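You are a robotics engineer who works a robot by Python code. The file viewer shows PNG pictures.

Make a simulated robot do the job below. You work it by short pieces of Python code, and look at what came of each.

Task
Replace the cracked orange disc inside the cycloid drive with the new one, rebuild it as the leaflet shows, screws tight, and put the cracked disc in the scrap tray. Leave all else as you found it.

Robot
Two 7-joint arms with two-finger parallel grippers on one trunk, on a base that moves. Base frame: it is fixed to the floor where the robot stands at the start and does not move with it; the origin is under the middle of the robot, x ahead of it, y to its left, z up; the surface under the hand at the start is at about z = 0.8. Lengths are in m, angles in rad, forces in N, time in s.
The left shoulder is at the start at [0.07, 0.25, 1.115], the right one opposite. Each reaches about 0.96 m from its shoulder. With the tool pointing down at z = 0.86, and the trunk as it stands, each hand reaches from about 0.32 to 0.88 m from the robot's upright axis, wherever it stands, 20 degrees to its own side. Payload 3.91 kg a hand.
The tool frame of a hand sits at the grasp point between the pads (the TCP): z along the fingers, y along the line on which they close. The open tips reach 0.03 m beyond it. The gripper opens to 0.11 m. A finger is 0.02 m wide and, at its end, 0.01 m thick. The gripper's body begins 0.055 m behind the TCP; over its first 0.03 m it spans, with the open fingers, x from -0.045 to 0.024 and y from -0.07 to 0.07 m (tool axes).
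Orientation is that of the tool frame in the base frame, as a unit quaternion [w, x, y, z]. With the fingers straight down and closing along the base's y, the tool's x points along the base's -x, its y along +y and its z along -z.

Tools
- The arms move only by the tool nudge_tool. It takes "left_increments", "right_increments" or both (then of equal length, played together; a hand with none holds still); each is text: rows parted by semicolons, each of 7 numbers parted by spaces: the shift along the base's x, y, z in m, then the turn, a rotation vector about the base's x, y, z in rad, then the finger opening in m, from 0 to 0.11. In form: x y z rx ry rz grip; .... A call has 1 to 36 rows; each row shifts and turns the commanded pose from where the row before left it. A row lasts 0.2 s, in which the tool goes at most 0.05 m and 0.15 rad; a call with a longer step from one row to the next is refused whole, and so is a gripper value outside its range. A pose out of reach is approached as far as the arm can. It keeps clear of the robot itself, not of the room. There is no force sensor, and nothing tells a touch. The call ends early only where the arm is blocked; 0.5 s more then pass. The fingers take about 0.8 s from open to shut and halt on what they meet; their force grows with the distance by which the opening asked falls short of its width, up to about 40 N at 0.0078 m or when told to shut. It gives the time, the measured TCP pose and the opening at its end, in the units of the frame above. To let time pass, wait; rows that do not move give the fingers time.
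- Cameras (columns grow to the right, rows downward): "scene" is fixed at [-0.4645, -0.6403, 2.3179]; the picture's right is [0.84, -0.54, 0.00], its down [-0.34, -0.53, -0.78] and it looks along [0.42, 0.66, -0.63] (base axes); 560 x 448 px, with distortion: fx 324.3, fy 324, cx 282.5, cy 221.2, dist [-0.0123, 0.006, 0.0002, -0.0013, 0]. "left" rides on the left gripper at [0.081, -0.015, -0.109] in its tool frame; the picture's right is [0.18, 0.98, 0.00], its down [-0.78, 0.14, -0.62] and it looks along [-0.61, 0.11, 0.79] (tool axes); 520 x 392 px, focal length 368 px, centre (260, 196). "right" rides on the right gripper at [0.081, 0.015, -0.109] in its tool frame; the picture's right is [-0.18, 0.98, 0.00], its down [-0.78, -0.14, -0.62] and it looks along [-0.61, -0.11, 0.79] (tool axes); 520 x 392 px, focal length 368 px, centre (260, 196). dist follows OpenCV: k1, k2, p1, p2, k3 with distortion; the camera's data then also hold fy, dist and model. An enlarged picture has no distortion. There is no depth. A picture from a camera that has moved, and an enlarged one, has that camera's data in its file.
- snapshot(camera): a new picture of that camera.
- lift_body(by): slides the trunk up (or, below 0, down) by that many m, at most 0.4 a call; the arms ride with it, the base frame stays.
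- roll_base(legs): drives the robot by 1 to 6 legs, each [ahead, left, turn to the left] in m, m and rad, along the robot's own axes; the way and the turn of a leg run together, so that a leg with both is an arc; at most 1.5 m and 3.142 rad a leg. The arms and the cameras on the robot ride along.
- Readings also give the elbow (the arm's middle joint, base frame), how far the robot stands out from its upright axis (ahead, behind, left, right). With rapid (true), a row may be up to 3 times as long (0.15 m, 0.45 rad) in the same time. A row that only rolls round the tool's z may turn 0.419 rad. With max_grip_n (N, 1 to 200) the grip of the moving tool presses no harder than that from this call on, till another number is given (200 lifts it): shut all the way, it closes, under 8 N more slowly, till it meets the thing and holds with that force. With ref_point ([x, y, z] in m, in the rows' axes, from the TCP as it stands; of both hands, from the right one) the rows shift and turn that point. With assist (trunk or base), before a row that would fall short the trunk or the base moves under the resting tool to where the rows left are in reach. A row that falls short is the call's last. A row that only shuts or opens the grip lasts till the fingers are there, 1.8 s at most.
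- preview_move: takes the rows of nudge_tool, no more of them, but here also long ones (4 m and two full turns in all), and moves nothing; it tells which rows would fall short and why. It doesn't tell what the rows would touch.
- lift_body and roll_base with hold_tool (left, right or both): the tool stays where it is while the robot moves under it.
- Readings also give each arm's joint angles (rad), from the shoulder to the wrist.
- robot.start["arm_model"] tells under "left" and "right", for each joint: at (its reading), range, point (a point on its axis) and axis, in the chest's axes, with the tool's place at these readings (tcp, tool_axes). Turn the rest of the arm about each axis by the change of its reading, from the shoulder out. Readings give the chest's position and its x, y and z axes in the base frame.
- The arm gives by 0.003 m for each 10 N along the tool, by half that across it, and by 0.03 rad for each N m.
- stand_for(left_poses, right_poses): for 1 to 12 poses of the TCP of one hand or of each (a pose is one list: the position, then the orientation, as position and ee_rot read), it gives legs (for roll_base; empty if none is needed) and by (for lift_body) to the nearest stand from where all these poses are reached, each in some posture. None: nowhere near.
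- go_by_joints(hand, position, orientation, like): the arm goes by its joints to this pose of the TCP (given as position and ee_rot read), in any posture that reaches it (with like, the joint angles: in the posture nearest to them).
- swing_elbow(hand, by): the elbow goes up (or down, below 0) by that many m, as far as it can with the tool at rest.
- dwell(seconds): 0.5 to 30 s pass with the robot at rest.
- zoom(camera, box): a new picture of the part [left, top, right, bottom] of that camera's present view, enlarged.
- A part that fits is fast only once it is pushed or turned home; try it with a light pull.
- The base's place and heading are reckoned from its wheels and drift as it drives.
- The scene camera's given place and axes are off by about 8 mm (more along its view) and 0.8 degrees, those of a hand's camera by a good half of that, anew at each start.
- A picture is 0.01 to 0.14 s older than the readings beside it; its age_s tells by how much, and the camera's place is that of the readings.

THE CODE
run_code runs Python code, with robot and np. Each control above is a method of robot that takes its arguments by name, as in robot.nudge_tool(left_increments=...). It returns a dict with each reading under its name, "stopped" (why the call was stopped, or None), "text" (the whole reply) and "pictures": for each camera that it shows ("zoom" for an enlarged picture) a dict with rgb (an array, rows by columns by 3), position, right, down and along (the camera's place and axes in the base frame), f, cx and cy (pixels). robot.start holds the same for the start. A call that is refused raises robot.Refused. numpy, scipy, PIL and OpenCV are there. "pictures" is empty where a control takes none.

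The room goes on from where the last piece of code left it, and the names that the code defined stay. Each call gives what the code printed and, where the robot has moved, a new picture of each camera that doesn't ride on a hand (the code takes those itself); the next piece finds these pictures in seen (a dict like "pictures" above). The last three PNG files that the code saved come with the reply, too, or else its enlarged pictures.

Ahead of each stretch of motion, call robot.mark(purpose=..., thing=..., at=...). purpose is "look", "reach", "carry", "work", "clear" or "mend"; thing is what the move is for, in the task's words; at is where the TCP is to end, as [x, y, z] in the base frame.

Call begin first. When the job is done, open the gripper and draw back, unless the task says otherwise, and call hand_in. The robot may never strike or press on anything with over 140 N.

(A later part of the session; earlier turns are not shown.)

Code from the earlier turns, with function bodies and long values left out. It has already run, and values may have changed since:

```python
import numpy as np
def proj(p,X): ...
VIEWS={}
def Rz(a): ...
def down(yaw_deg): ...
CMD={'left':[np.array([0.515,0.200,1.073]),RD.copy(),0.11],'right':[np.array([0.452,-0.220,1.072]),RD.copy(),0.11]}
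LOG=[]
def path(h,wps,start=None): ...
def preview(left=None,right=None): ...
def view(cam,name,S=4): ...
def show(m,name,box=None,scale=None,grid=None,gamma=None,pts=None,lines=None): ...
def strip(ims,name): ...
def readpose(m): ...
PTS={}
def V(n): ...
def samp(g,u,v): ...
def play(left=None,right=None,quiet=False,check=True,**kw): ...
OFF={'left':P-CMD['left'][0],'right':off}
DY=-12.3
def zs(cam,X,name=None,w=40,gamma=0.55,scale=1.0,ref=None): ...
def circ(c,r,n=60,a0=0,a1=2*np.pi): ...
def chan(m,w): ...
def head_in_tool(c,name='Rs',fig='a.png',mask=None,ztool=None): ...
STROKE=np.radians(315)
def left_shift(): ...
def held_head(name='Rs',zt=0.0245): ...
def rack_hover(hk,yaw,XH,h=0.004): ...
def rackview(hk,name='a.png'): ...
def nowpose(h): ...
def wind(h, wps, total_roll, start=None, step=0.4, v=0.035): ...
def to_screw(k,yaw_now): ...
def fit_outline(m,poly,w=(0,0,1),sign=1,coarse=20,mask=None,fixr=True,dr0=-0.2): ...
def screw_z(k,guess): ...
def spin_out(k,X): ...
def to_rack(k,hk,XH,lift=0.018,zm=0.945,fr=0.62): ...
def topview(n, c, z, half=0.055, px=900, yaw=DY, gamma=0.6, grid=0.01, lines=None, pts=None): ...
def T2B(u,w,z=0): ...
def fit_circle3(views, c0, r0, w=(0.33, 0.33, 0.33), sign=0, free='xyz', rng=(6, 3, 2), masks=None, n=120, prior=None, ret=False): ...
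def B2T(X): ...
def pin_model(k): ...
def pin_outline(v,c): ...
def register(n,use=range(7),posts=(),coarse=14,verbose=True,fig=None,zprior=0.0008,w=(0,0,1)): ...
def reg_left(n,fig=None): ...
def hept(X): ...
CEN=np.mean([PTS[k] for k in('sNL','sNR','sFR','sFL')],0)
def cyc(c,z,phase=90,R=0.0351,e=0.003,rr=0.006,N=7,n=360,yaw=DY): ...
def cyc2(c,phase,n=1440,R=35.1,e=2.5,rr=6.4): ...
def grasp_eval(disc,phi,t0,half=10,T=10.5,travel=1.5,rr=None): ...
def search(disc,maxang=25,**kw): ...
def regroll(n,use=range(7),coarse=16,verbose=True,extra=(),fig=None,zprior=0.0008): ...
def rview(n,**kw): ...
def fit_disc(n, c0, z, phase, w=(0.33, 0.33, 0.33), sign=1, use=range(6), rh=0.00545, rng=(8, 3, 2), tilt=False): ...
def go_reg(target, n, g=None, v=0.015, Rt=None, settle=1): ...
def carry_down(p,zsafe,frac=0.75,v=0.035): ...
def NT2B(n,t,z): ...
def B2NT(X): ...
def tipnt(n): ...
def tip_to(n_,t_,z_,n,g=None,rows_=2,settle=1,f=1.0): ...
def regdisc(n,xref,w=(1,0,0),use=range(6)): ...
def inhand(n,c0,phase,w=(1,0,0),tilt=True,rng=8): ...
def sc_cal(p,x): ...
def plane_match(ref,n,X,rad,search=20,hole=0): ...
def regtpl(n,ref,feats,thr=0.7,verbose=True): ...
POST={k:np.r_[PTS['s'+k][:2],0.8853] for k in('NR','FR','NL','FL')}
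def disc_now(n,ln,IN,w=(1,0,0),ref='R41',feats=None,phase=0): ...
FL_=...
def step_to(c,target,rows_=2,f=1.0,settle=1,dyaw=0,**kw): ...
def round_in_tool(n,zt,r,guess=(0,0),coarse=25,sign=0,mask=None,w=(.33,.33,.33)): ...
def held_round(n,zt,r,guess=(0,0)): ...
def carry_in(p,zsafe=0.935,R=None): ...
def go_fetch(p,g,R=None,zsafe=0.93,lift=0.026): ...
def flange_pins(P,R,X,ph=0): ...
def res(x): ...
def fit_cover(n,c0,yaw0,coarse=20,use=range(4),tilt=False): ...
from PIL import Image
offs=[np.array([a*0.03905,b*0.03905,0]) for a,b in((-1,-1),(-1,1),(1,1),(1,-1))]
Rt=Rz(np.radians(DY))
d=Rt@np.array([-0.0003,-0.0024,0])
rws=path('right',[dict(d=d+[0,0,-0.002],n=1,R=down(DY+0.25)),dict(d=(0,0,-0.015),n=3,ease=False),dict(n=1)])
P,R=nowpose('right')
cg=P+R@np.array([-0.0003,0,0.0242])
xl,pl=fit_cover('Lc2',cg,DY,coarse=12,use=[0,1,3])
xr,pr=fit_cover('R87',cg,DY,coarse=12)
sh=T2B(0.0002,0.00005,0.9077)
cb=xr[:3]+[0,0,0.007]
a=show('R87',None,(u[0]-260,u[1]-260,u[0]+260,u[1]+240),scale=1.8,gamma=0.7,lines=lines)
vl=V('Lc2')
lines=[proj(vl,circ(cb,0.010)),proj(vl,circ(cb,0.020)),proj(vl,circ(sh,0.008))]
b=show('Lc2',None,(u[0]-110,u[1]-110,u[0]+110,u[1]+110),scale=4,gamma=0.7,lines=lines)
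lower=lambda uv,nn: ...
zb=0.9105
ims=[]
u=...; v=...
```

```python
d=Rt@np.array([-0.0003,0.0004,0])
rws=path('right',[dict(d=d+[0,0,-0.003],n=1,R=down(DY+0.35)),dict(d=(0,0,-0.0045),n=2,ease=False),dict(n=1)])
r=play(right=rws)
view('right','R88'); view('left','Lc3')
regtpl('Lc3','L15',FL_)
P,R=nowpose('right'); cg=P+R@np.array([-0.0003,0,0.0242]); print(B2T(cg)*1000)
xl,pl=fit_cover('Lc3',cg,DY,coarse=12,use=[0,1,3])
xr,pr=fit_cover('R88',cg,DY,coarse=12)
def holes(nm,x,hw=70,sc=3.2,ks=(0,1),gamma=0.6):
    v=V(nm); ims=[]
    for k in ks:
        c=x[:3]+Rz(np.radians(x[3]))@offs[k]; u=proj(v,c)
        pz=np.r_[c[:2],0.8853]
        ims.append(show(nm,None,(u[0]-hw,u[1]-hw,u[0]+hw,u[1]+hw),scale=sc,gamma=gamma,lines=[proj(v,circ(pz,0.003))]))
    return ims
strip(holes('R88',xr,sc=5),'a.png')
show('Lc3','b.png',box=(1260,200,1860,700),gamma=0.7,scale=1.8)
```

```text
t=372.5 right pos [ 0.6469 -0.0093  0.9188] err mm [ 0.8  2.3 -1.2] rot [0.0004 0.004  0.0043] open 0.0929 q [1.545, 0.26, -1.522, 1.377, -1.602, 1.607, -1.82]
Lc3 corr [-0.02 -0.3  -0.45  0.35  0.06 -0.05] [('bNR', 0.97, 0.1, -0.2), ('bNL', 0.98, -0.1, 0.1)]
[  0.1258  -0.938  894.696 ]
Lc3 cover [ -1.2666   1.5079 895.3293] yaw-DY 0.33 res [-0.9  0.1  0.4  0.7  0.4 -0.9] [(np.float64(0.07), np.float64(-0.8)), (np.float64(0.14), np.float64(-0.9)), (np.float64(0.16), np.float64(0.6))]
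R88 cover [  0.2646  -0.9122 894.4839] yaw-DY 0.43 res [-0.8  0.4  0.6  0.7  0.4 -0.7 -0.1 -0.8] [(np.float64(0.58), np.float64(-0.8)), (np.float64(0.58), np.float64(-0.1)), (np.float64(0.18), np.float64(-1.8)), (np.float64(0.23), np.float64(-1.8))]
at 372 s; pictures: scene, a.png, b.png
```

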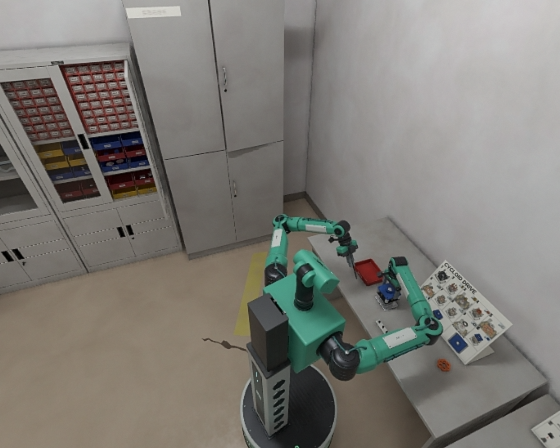

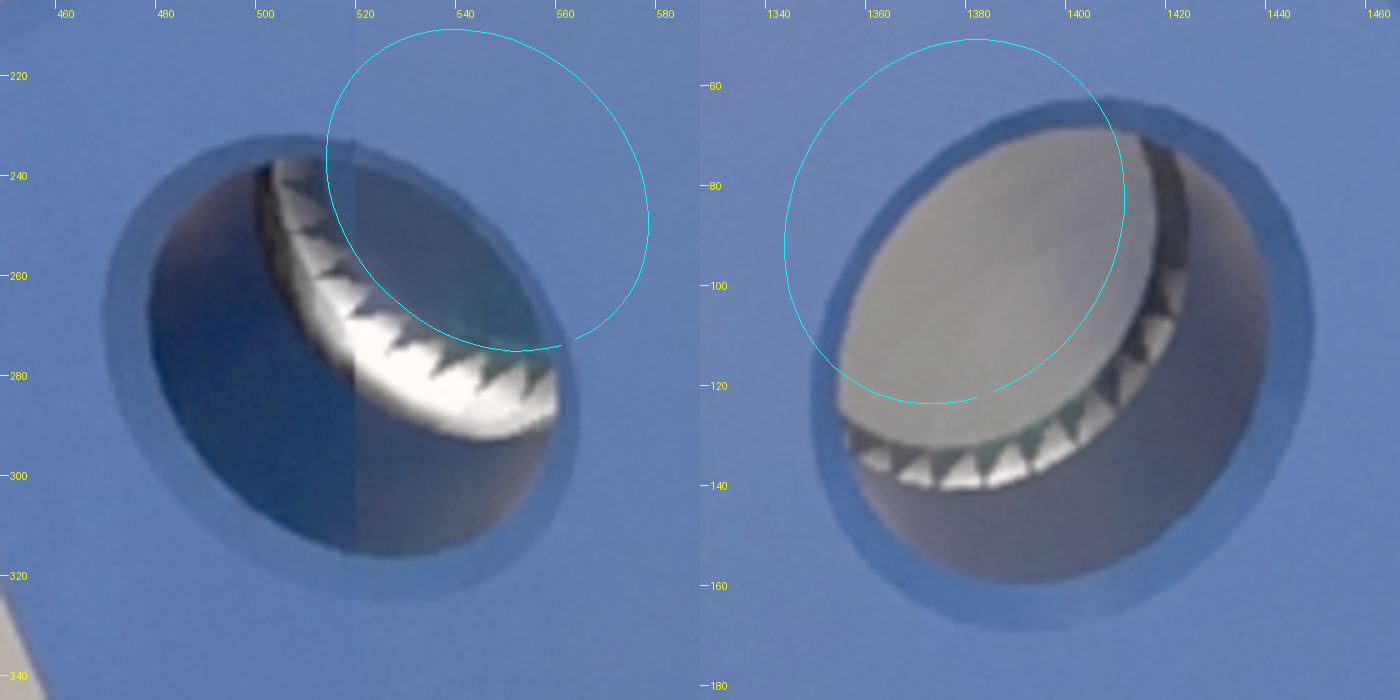

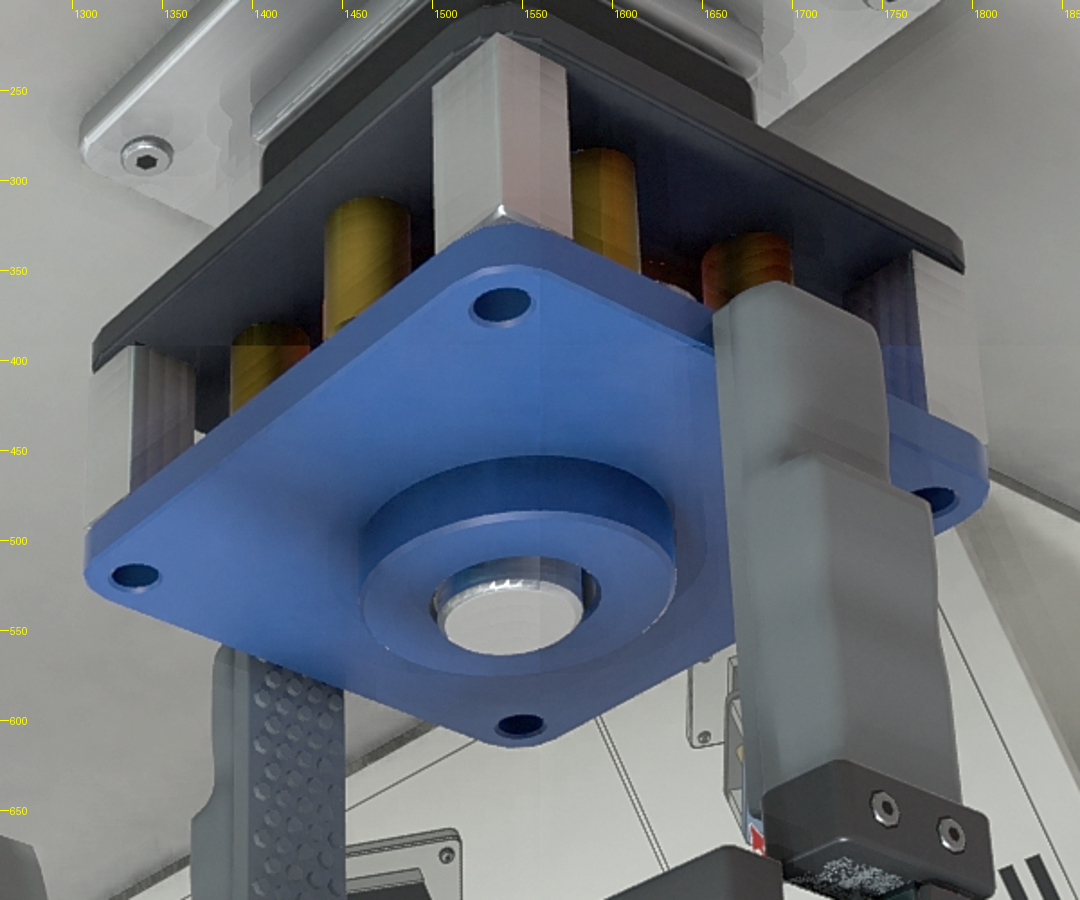

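```python
ims=[]
for nm in ['R19','R20','R31','R81','R82']:
    v=V(nm); row=[]
    print(nm, B2T(readpose(VIEWS[nm])[0])*1000, 'PR' in VIEWS[nm])
    for k in ['NR','NL']:
        u=proj(v,POST[k]); 
        row.append(np.array(topview(nm,POST[k],0.8853,half=0.006,px=330,grid=0.002,gamma=0.8,lines=[circ(POST[k],0.003)])))
    ims.append(Image.fromarray(np.vstack(row)))
row=[np.array(topview('R88',POST[k],0.8853,half=0.006,px=330,grid=0.002,gamma=0.8,lines=[circ(POST[k],0.003)])) for k in ['NR','NL']]
ims.append(Image.fromarray(np.vstack(row)))
strip(ims,'a.png')
```

```text
R19 [  0.9245   2.2121 925.7075] False
R20 [  0.5711   1.3303 957.5993] False
R31 [ -0.8274   3.1589 901.3011] True
R81 [ -1.7608  -0.2919 925.6699] True
R82 [ -1.1767   0.4128 925.2956] True
at 372 s; pictures: a.png
```

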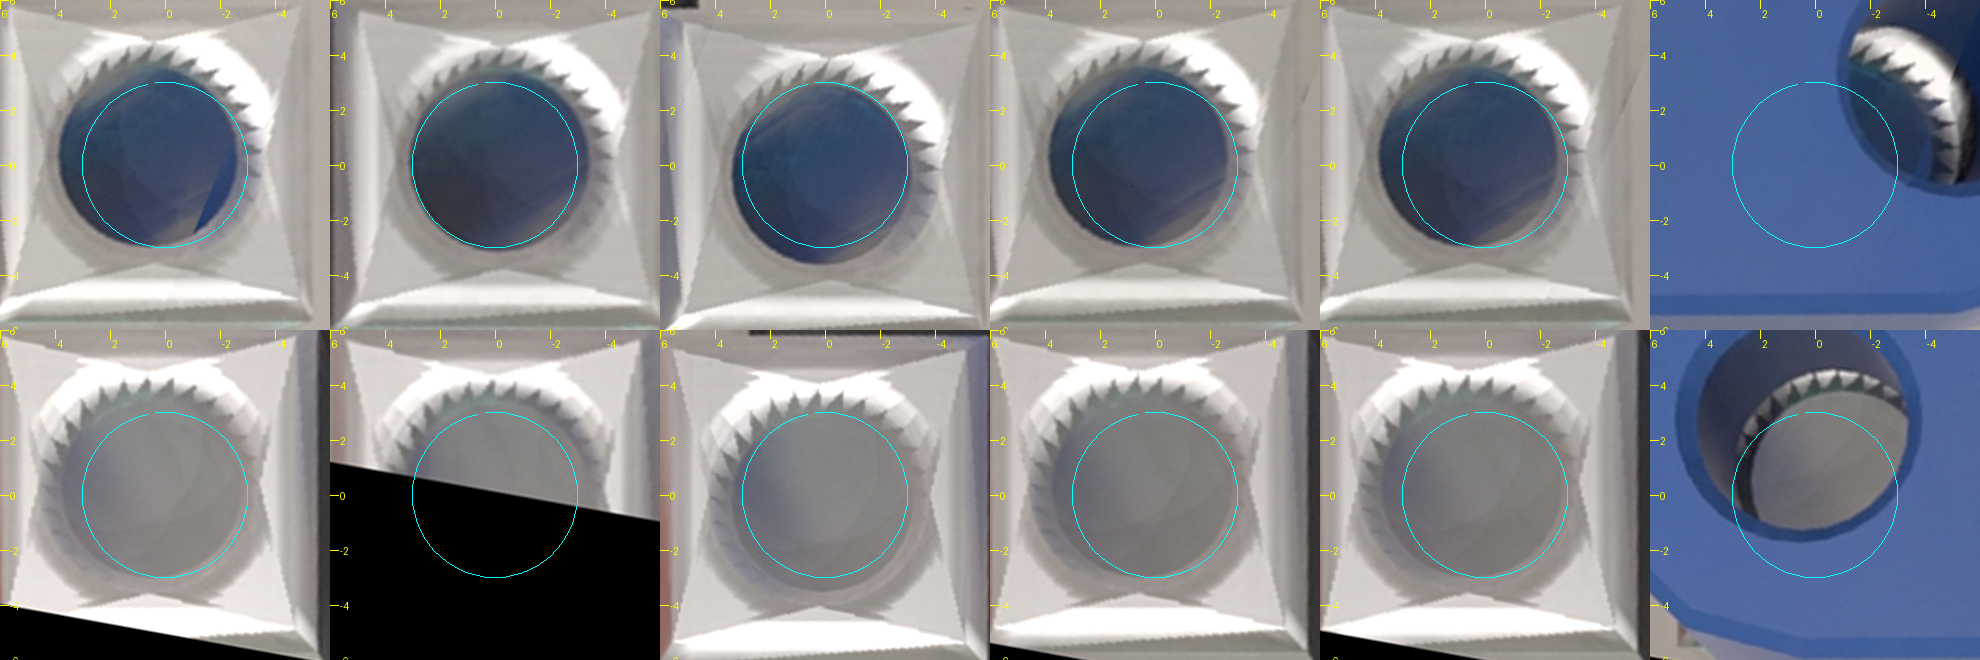

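```python
rows_=[]
for k in ['NR','NL']:
    c=xr[:3]+Rz(np.radians(xr[3]))@offs[{'NR':0,'NL':1}[k]]
    print(k,'cover hole rel POST',(B2T(c)-B2T(POST[k]))*1000)
    L=[circ(c-[0,0,0.0075],0.0035),circ(c-[0,0,0.0005],0.0035)]
    a=topview('R82',POST[k],0.8853,half=0.007,px=620,grid=0.001,gamma=1.0)
    b=topview('R88',POST[k],0.8853,half=0.007,px=620,grid=0.001,gamma=0.7,lines=L)
    rows_.append(np.hstack([np.array(a),np.array(b)]))
Image.fromarray(np.vstack(rows_)).save('a.png')
```

```text
NR cover hole rel POST [ 0.542  -1.2513  9.1839]
NL cover hole rel POST [-0.0085 -1.2305  9.1839]
at 372 s; pictures: a.png
```

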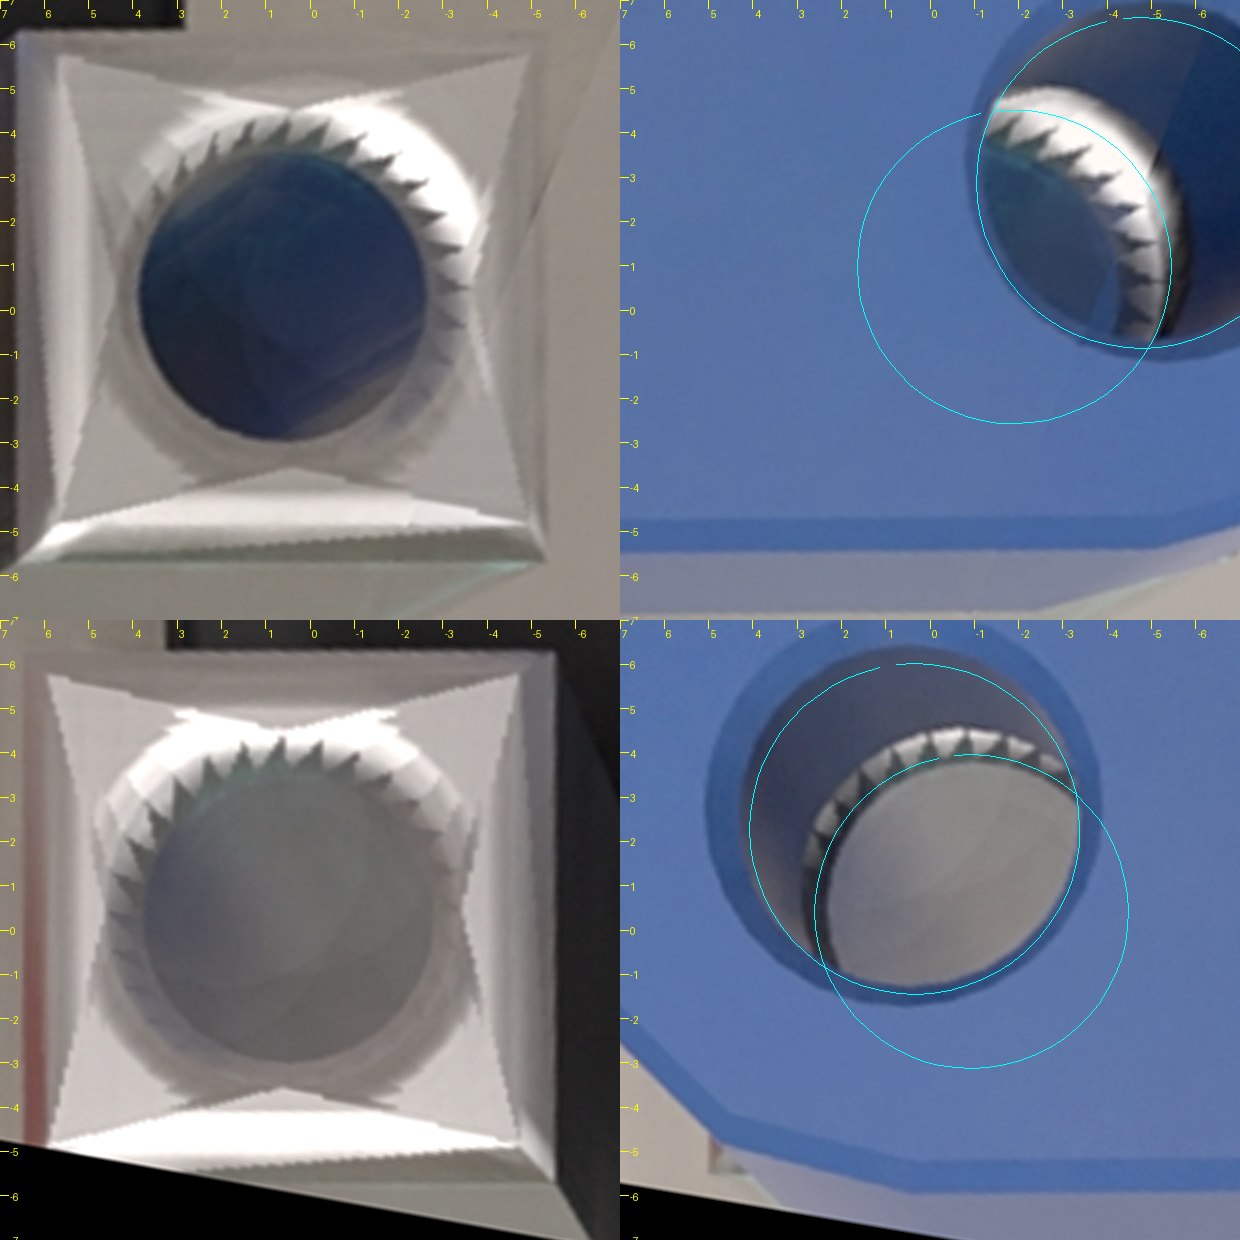

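```python
rws=path('right',[dict(d=(0,0,-0.0002),n=1,R=down(DY+0.15)),dict(d=(0,0,-0.0017),n=2,ease=False),dict(n=1)])
r=play(right=rws)
view('right','R89'); view('left','Lc4')
regtpl('Lc4','L15',FL_)
P,R=nowpose('right'); cg=P+R@np.array([-0.0003,0,0.0242]); print(B2T(cg)*1000)
xl,pl=fit_cover('Lc4',cg,DY,coarse=12,use=[0,1,3])
xr,pr=fit_cover('R89',cg,DY,coarse=12)
def holecheck(nm,x):
    row=[]
    for k in ['NL','NR']:
        c=x[:3]+Rz(np.radians(x[3]))@offs[{'NR':0,'NL':1}[k]]
        print(k,'cover hole rel POST',(B2T(c)-B2T(POST[k]))*1000)
        row.append(topview(nm,POST[k],0.8853,half=0.007,px=620,grid=0.001,gamma=0.7))
    return row
strip(holecheck('R89',xr),'a.png')
show('Lc4','b.png',box=(1260,200,1860,700),gamma=0.7,scale=1.8)
```

```text
t=373.3 right pos [ 0.6459 -0.0092  0.9173] err mm [-0.2  2.4 -0.8] rot [0.0024 0.0038 0.0077] open 0.0929 q [1.543, 0.262, -1.524, 1.379, -1.604, 1.604, -1.82]
Lc4 corr [ 0.04 -0.38 -0.49  0.37  0.02 -0.02] [('bNR', 0.97, 0.1, -0.2), ('bNL', 0.97, -0.1, 0.2)]
[  0.1707  -1.1515 893.7852]
Lc4 cover [ -1.1681   0.6154 894.2714] yaw-DY 0.33 res [-0.8  0.3  0.4  0.5  0.3 -1. ] [(np.float64(0.1), np.float64(-0.9)), (np.float64(0.12), np.float64(-0.9)), (np.float64(0.14), np.float64(0.5))]
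R89 cover [  0.3218  -1.1136 893.5622] yaw-DY 0.43 res [-0.9  0.5  0.8  0.7  0.2 -1.1 -0.2 -0.6] [(np.float64(0.61), np.float64(-0.9)), (np.float64(0.58), np.float64(-0.0)), (np.float64(0.18), np.float64(-1.8)), (np.float64(0.23), np.float64(-1.8))]
NL cover hole rel POST [ 0.0454 -1.4352  8.2622]
NR cover hole rel POST [ 0.6025 -1.456   8.2622]
at 373 s; pictures: scene, a.png, b.png
```

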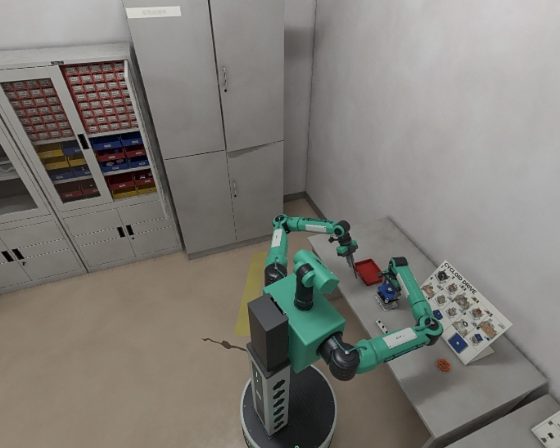

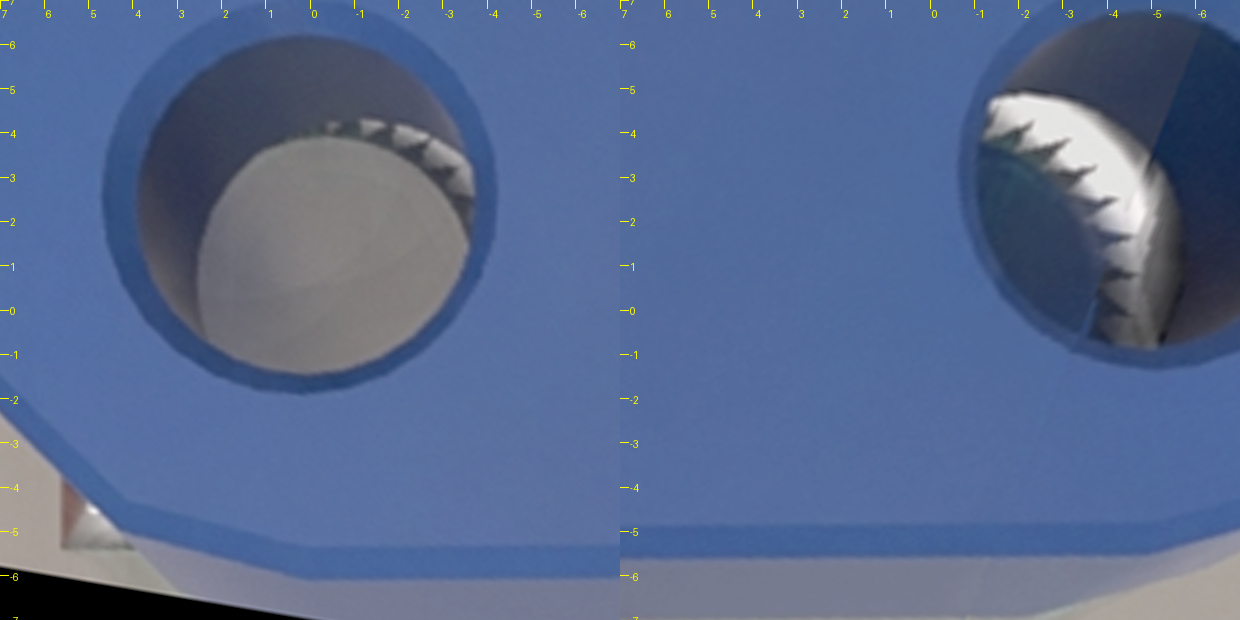

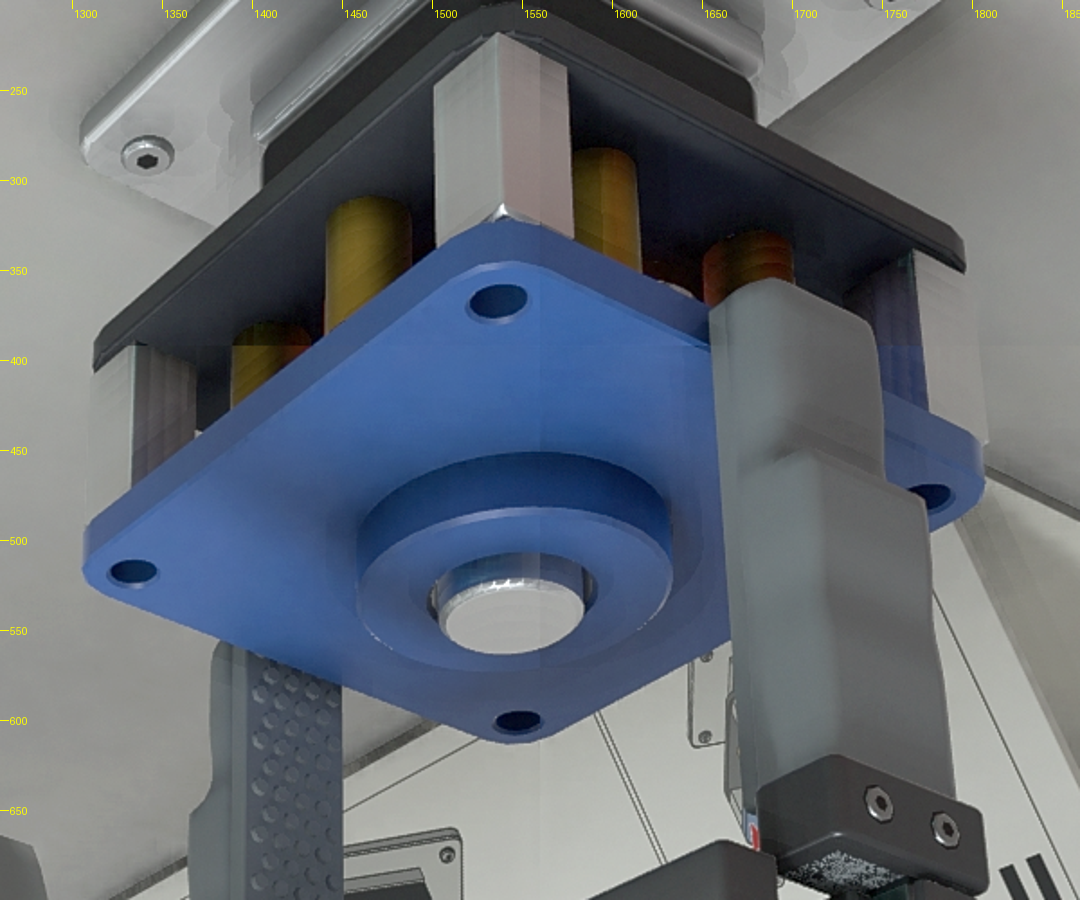

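```python
d=Rt@np.array([0.0,0.0007,0.0002])
rws=path('right',[dict(d=d,n=1,R=down(DY-0.05)),dict(n=2)])
r=play(right=rws)
view('right','R90'); view('left','Lc5')
regtpl('Lc5','L15',FL_)
P,R=nowpose('right'); cg=P+R@np.array([-0.0003,0,0.0242]); print(B2T(cg)*1000)
xl,pl=fit_cover('Lc5',cg,DY,coarse=12,use=[0,1,3])
xr,pr=fit_cover('R90',cg,DY,coarse=12)
strip(holecheck('R90',xr),'a.png')
```

```text
t=374.0 right pos [ 0.646  -0.0087  0.9173] err mm [-0.2  2.2 -1. ] rot [0.0004 0.004  0.0011] open 0.0929 q [1.543, 0.262, -1.524, 1.379, -1.604, 1.604, -1.81]
Lc5 corr [ 0.01 -0.22 -0.38  0.36  0.02 -0.09] [('bNR', 0.97, 0.1, -0.2), ('bNL', 0.96, -0.1, 0.1)]
[ -0.8509  -0.4489 892.7919]
Lc5 cover [ -1.3625   1.3822 894.4782] yaw-DY -0.23 res [-0.9  0.3  0.5  0.6  0.4 -1.1] [(np.float64(0.09), np.float64(-0.8)), (np.float64(0.12), np.float64(-0.9)), (np.float64(0.21), np.float64(0.5))]
R90 cover [ -0.7201  -0.4227 892.6055] yaw-DY -0.10 res [-1.1  0.5  0.7  0.8  0.4 -0.8 -0.  -1. ] [(np.float64(0.56), np.float64(-0.6)), (np.float64(0.53), np.float64(-0.2)), (np.float64(0.2), np.float64(-1.9)), (np.float64(0.21), np.float64(-1.7))]
NL cover hole rel POST [-0.6383 -0.384   7.3055]
NR cover hole rel POST [-0.7996 -0.4069  7.3055]
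at 374 s; pictures: scene, a.png
```

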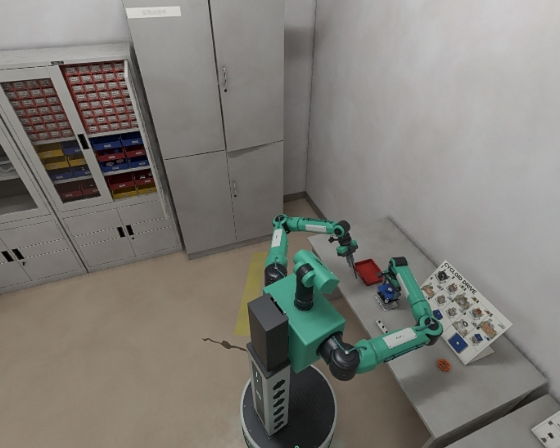

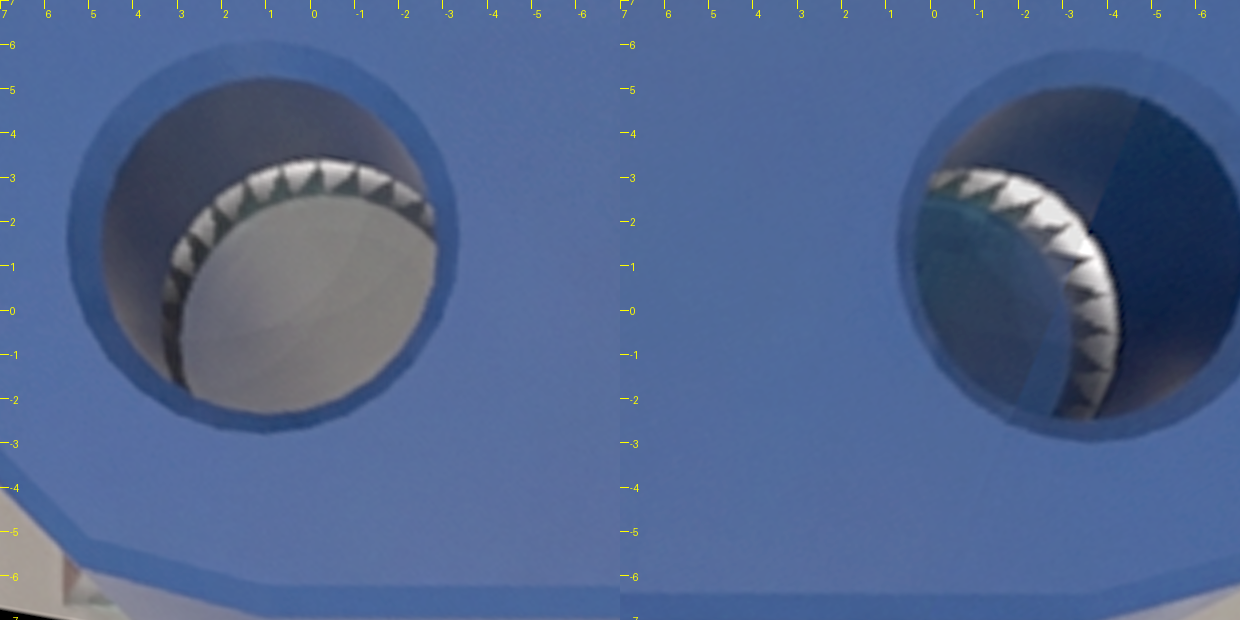

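```python
print(STROKE, {k:np.round(v,4) for k,v in PTS.items()})
v=V('Lc5'); 
ims=[]
for k in ['h1','h2','h3','h4']:
    u=proj(v,np.r_[PTS[k][:2],0.818]); print(u)
    ims.append(show('Lc5',None,(u[0]-50,u[1]-50,u[0]+50,u[1]+50),scale=4,gamma=0.6,lines=[proj(v,circ(np.r_[PTS[k][:2],0.8228],0.00485))]))
strip(ims,'a.png')
```

```text
5.497787143782138 {'boltNR': array([ 0.6033, -0.0463,  0.808 ]), 'boltNL': array([0.6226, 0.0417, 0.808 ]), 'sNL': array([0.6172, 0.0368, 0.8992]), 'leafA': array([ 0.7188, -0.3695,  0.818 ]), 'key5': array([ 0.4673, -0.4603,  0.8069]), 'keytip': array([ 0.4269, -0.4367,  0.8069]), 'keyend': array([ 0.5342, -0.0223,  1.0438]), 'sFR': array([ 0.6769, -0.0562,  0.8993]), 'sNR': array([ 0.6006, -0.0395,  0.8993]), 'sFL': array([0.6935, 0.02  , 0.8993]), 'tip4': array([ 0.5669, -0.0313,  0.9496]), 'h4': array([ 0.506 , -0.0937,  0.8101]), 'h3': array([ 0.4992, -0.1251,  0.8101]), 'h2': array([ 0.4923, -0.1564,  0.8101]), 'h1': array([ 0.4854, -0.1877,  0.8101]), 'pin0': array([0.6153, 0.0053, 0.8817]), 'pin1': array([0.639 , 0.0244, 0.8817]), 'pin2': array([0.6688, 0.0179, 0.8817]), 'pin3': array([ 0.6822, -0.0095,  0.8817]), 'pin5': array([ 0.6395, -0.044 ,  0.8816]), 'pin6': array([ 0.6156, -0.0252,  0.8817]), 'pNR': array([ 0.6008, -0.0396,  0.8852]), 'pFR': array([ 0.6771, -0.0561,  0.8854]), 'pin4': array([ 0.6691, -0.037 ,  0.8817])}
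[886.7069 476.767 ]
[918.8676 434.6061]
[954.3913 387.899 ]
[994.1847 335.4873]
at 374 s; pictures: a.png
```

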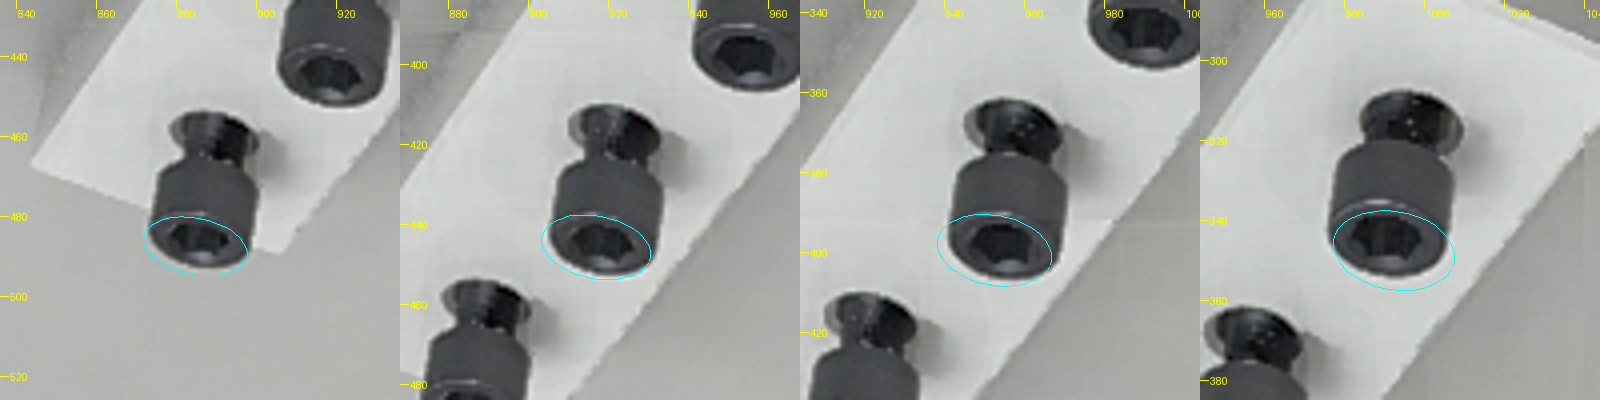

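```python
print(OFF)
def cover_to_rack(hk,yaw):
    p=np.r_[PTS[hk][:2],0.858]-OFF['right']
    P0=CMD['right'][0]
    return path('right',[dict(n=1,g=0.108,gnow=True),dict(d=(0,0,0.036),n=2,ease=False),
        dict(p=np.r_[P0[:2]+0.62*(p-P0)[:2],0.955],ease=False,v=0.035,g=0.04,R=down(DY+0.6*(yaw-DY))),
        dict(p=p+[0,0,0.03],ease=False,v=0.035,g=0.02,R=down(yaw)),dict(p=p,n=2,ease=False),dict(n=1)])
for yaw in (20,30,38):
    rws=cover_to_rack('h4',yaw); print(yaw,len(rws)); preview(right=rws)
for L in LOG:
    st=L[0]; p=st['right_position']
    if abs(p[0]-0.495)<0.02 and p[2]<0.86: print(np.round(p,3),st['right_joint angles'],st['right_opening'])
Image.fromarray(np.zeros((8,8,3),np.uint8)).save('blank.png')
```

```text
{'left': array([-0.0003, -0.001 ,  0.0005]), 'right': array([ 0.    , -0.0002,  0.0003])}
20 12
every row is in reach
30 13
every row is in reach
38 14
every row is in reach
[ 0.483 -0.188  0.858] [1.424, 0.84, -1.578, 2.098, -1.717, 1.517, -1.667] 0.0086
[ 0.485 -0.186  0.847] [1.433, 0.833, -1.609, 2.089, -1.726, 1.494, -1.665] 0.0086
[ 0.485 -0.186  0.845] [1.429, 0.829, -1.611, 2.089, -1.73, 1.492, -1.663] 0.018
[ 0.492 -0.158  0.855] [1.435, 0.754, -1.607, 2.054, -1.723, 1.497, -1.621] 0.0086
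[ 0.492 -0.156  0.848] [1.424, 0.747, -1.614, 2.046, -1.737, 1.491, -1.621] 0.0086
[ 0.492 -0.156  0.848] [1.422, 0.744, -1.616, 2.046, -1.738, 1.491, -1.618] 0.0177
[ 0.5   -0.123  0.856] [1.468, 0.661, -1.62, 2.005, -1.693, 1.503, -1.576] 0.0085
[ 0.499 -0.125  0.847] [1.454, 0.661, -1.628, 2.0, -1.71, 1.492, -1.58] 0.0085
[ 0.5   -0.124  0.846] [1.454, 0.661, -1.63, 2.004, -1.712, 1.492, -1.576] 0.0175
[ 0.506 -0.092  0.854] [1.471, 0.578, -1.6, 1.962, -1.686, 1.524, -1.539] 0.0086
[ 0.503 -0.093  0.849] [1.463, 0.579, -1.607, 1.963, -1.698, 1.517, -1.539] 0.0086
[ 0.503 -0.092  0.849] [1.463, 0.579, -1.607, 1.965, -1.696, 1.517, -1.538] 0.0177
at 374 s; pictures: scene, blank.png
```

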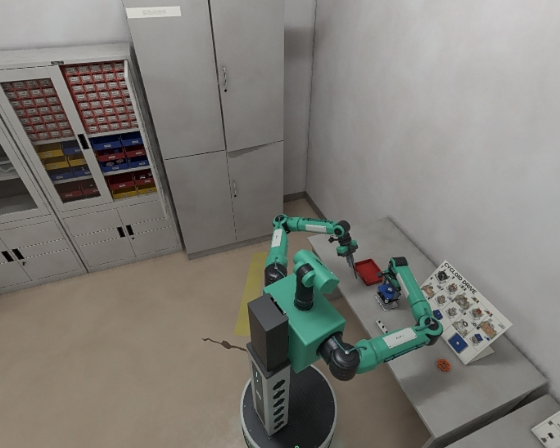

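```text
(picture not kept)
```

```python
rws=cover_to_rack('h4',38)
robot.mark(purpose='clear',thing='blue cover',at=list(rws[2][0]))
play(right=rws[:3],quiet=True)
robot.mark(purpose='reach',thing='screw in the rack',at=[PTS['h4'][0],PTS['h4'][1],0.8475])
play(right=rws[3:])
c=np.r_[PTS['h4'][:2],0.8226]
X=head_in_tool(c,fig='a.png')
view('left','Lc6'); regtpl('Lc6','L15',FL_)
xl,pl=fit_cover('Lc6',np.r_[CEN[:2],0.8933],DY,coarse=12)
show('Lc6','b.png',box=(1260,200,1860,700),gamma=0.7,scale=1.8)
```

```text
t=377.7 right pos [ 0.507  -0.0917  0.8566] err mm [ 1.   1.8 -1.1] rot [ 0.0007 -0.0019  0.003 ] open 0.0201 q [1.428, 0.578, -1.588, 1.953, -1.721, 1.525, -2.429]
head in tool mm [ 1.7747  0.5098 33.7643] dr -0.20 q 0.53
Lc6 corr [-0.42 -0.12 -0.15  0.18  0.23 -0.44] [('bNR', 0.94, -0.1, -0.1), ('bNL', 0.96, 0.0, 0.1)]
Lc6 cover [  0.1312  -0.2972 892.5393] yaw-DY -0.04 res [-0.3 -0.3 -0.1  0.5  0.3  0.2  0.1 -0.6] [(np.float64(0.13), np.float64(-0.9)), (np.float64(0.21), np.float64(-0.9)), (np.float64(0.11), np.float64(-0.9)), (np.float64(0.13), np.float64(-0.9))]
at 378 s; pictures: scene, a.png, b.png
```

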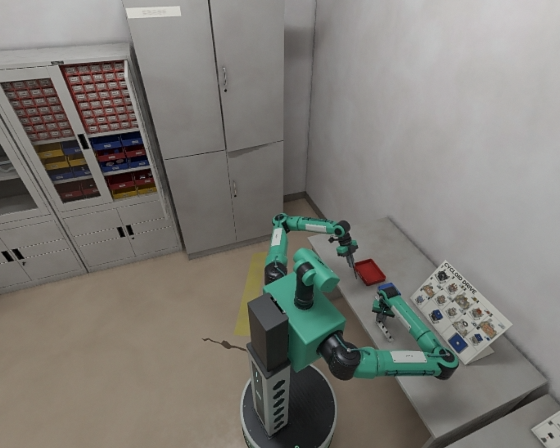

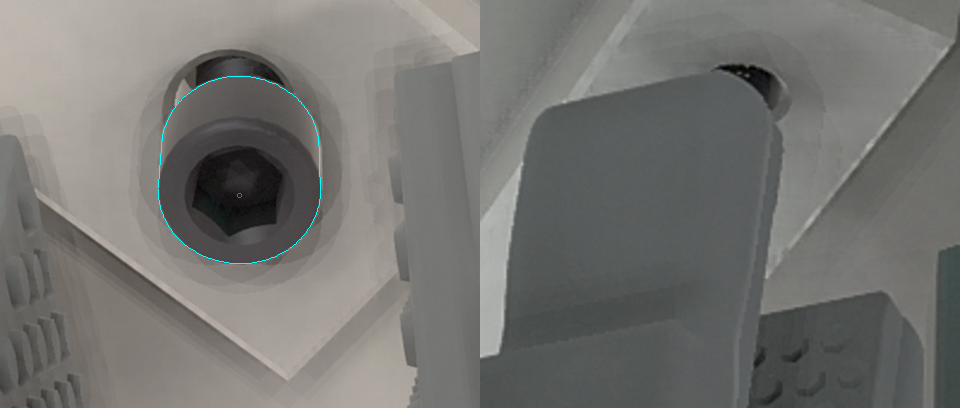

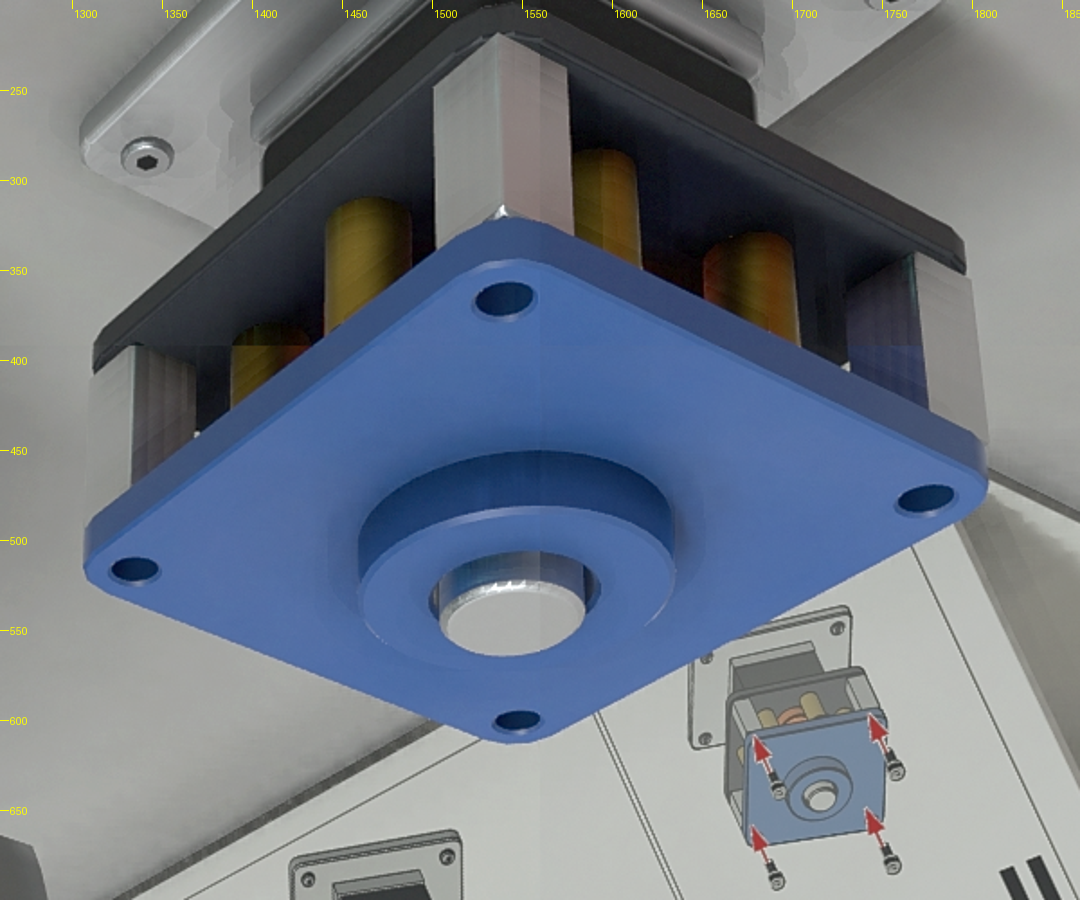

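```python
def grab_screw(X,zt=0.0247,f=0.8):
    R=CMD['right'][1]; d=R@np.array([X[0]*f,X[1]*f*0.5,0]); dz=-(X[2]-zt)
    rws=path('right',[dict(d=d+[0,0,dz/3],n=1),dict(d=(0,0,2*dz/3),n=2,ease=False,g=0.017),dict(n=1,g=0.0,gnow=True)])
    play(right=rws,max_grip_n=200)
    XH,p=held_head(zt=zt)
    return XH,p
XH,p=grab_screw(X)
show('Rs','a.png',(60,30,460,370),scale=2,gamma=.6,grid=0,lines=[p])
```

```text
t=379.0 right pos [ 0.5029 -0.0928  0.8481] err mm [-1.9  1.4 -0.5] rot [-0.0013  0.0038  0.003 ] open 0.0086 q [1.415, 0.578, -1.597, 1.953, -1.733, 1.518, -2.426]
held head mm [ 0.2223  0.0854 24.7   ] dr -0.20 q 0.34
at 379 s; pictures: scene, a.png
```

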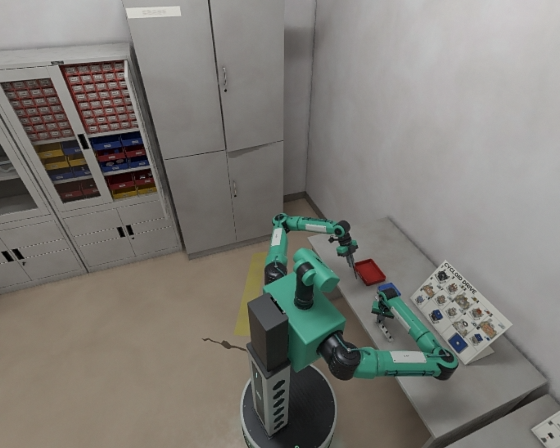

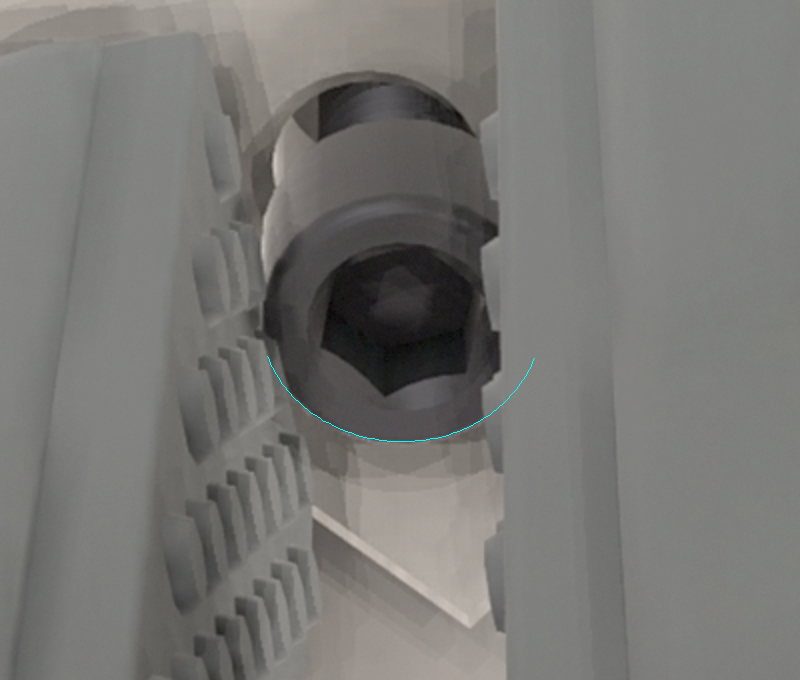

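```python
HOLE={k:np.r_[(POST[k]+Rt@np.array([0.0001,0.0,0]))[:2],0.8933] for k in POST}
print({k:B2T(v)*1000 for k,v in HOLE.items()})
def to_hole(k,yaw,XH,h=0.0035,bias=(-0.0005,-0.0012,0.0),zm=0.955,fr=0.55):
    R=down(yaw); tip=np.array([XH[0],XH[1],XH[2]+0.018])
    p=HOLE[k]+[0,0,h]-R@tip-OFF['right']+bias
    robot.mark(purpose='carry',thing='screw to the cover hole',at=[p[0],p[1],0.9285])
    P0=CMD['right'][0]
    rws=path('right',[dict(d=(0,0,0.014),n=2,ease=False),dict(p=np.r_[P0[:2]+0.12*(p-P0)[:2],0.90],n=1),
       dict(p=np.r_[P0[:2]+fr*(p-P0)[:2],zm],ease=False,v=0.038,R=R),dict(p=np.r_[P0[:2]+0.95*(p-P0)[:2],zm],ease=False,v=0.033),dict(p=p,n=2,ease=False),dict(n=1)])
    play(right=rws)
def holeview(k,name='a.png'):
    zs('right',HOLE[k],'Rs'); zs('left',HOLE[k]+[0,0,0.006],'Ls')
    vr,vl=V('Rs'),V('Ls')
    strip([show('Rs',None,(60,30,460,370),scale=2,gamma=.6,grid=50,lines=[proj(vr,circ(HOLE[k],0.0042))]),show('Ls',None,(130,86,390,306),scale=3,gamma=.6,grid=20,lines=[proj(vl,circ(HOLE[k],0.0042))])],name)
to_hole('NR',50,XH)
holeview('NR')
```

```text
{'NR': array([-38.9353, -39.0008, 893.3   ]), 'FR': array([ 39.163 , -39.0696, 893.3   ]), 'NL': array([-38.9668,  39.0762, 893.3   ]), 'FL': array([ 39.1391,  38.9942, 893.3   ])}
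t=381.2 right pos [ 0.6007 -0.037   0.9397] err mm [0.3 3.4 0.5] rot [-0.0018 -0.0008  0.001 ] open 0.0086 q [1.548, 0.377, -1.503, 1.597, -1.592, 1.628, -2.796]
at 381 s; pictures: scene, a.png
```

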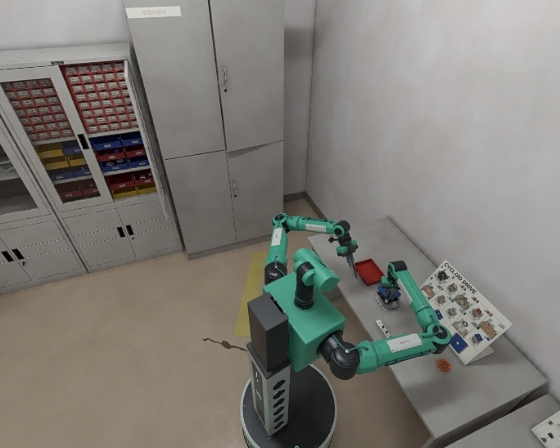

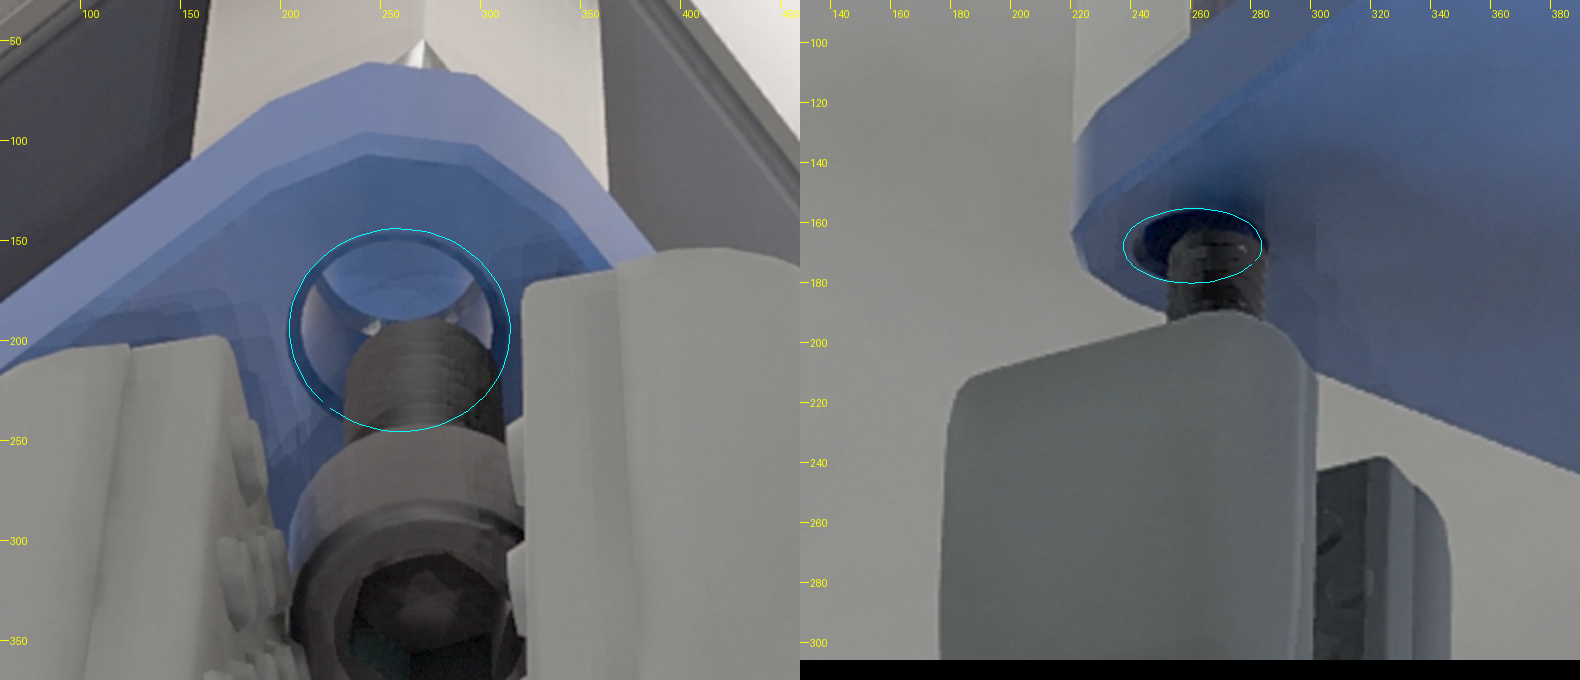

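```python
def shank_outline(v,c,z0,z1,r=0.003,n=14):
    o=v['position']; d=np.r_[(c-o)[:2],0]; d/=np.linalg.norm(d); s=np.array([-d[1],d[0],0]); zs_=np.linspace(z0,z1,n)
    A=np.array([[c[0],c[1],z] for z in zs_]); return proj(v,A+r*s),proj(v,A-r*s),s
def tipoff(k,guess,ztip,name='a.png',use=('Rs','Ls')):
    A=[];b=[];ims=[]
    for nm,box,sc in(('Rs',(110,80,410,330),2.6),('Ls',(200,130,330,240),5.9)):
        v=V(nm); m=VIEWS[nm]
        # hole: outer chamfer ring + inner ring
        cx=proj(v,HOLE[k]); sp=proj(v,np.r_[guess[:2],ztip])
        wpx=np.linalg.norm(proj(v,HOLE[k]+0.001*v['right'])-cx)
        msk=lambda p,n:(np.abs(p[:,0]-sp[0])>3.4*wpx)|(p[:,1]<sp[1]-3*wpx*(0.9 if nm=='Rs' else 0.55))
        if nm=='Ls': s,dr,q,p=fit_outline(m,proj(v,circ(HOLE[k]-[0,0,0.0005],0.0036)),coarse=6,mask=msk,dr0=0)
        else: s,dr,q,p=fit_outline(m,proj(v,circ(HOLE[k],0.0042)),coarse=14,mask=msk,dr0=0,sign=0)
        g=chan(m,(0,0,1)); c=np.array(guess,float)
        z0,z1=(ztip+0.002,ztip+0.006) if nm=='Rs' else (ztip+0.0025,ztip+0.004)
        E1,E2,sd=shank_outline(v,c,z0,z1); E1=E1+s;E2=E2+s
        nn=(E1-E2); pxmm=np.linalg.norm(nn,axis=1).mean()/6; nn/=np.linalg.norm(nn,axis=1)[:,None]
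        ts=np.arange(-2.5,2.5,0.02)*pxmm
        def G(E,sg,t): return (samp(g,E[:,0]+nn[:,0]*(t+sg),E[:,1]+nn[:,1]*(t+sg))-samp(g,E[:,0]+nn[:,0]*(t-sg),E[:,1]+nn[:,1]*(t-sg))).mean()
        sco=[G(E1,1,t)+G(E2,-1,t) for t in ts]; t=ts[int(np.argmax(sco))]
        A.append(sd[:2]); b.append(sd[:2]@(c-HOLE[k])[:2]+t/pxmm/1000)
        print(nm,'hole shift',np.round(s,1),'q %.2f'%q,'dir',np.round(sd[:2],2),'off %.2f'%(b[-1]*1000))
        ims.append(show(nm,None,box,scale=sc,gamma=.6,grid=0,lines=[E1+nn*t,E2+nn*t],pts=p[::3]))
    o=np.linalg.solve(np.array(A),np.array(b)); print('axis - hole mm',np.round(o*1000,2)); strip(ims,name); return o
P,R=nowpose('right'); tip=P+R@(XH+[0,0,0.018]); print((tip-HOLE['NR'])*1000)
o=tipoff('NR',tip,tip[2])
```

```text
[-0.2889  1.4111  3.5727]
Rs hole shift [-1.7  2.1] q 0.10 dir [-0.62  0.78] off 1.21
Ls hole shift [2.4 0.8] q 0.30 dir [0.92 0.4 ] off 1.04
axis - hole mm [0.34 1.81]
at 381 s; pictures: a.png
```

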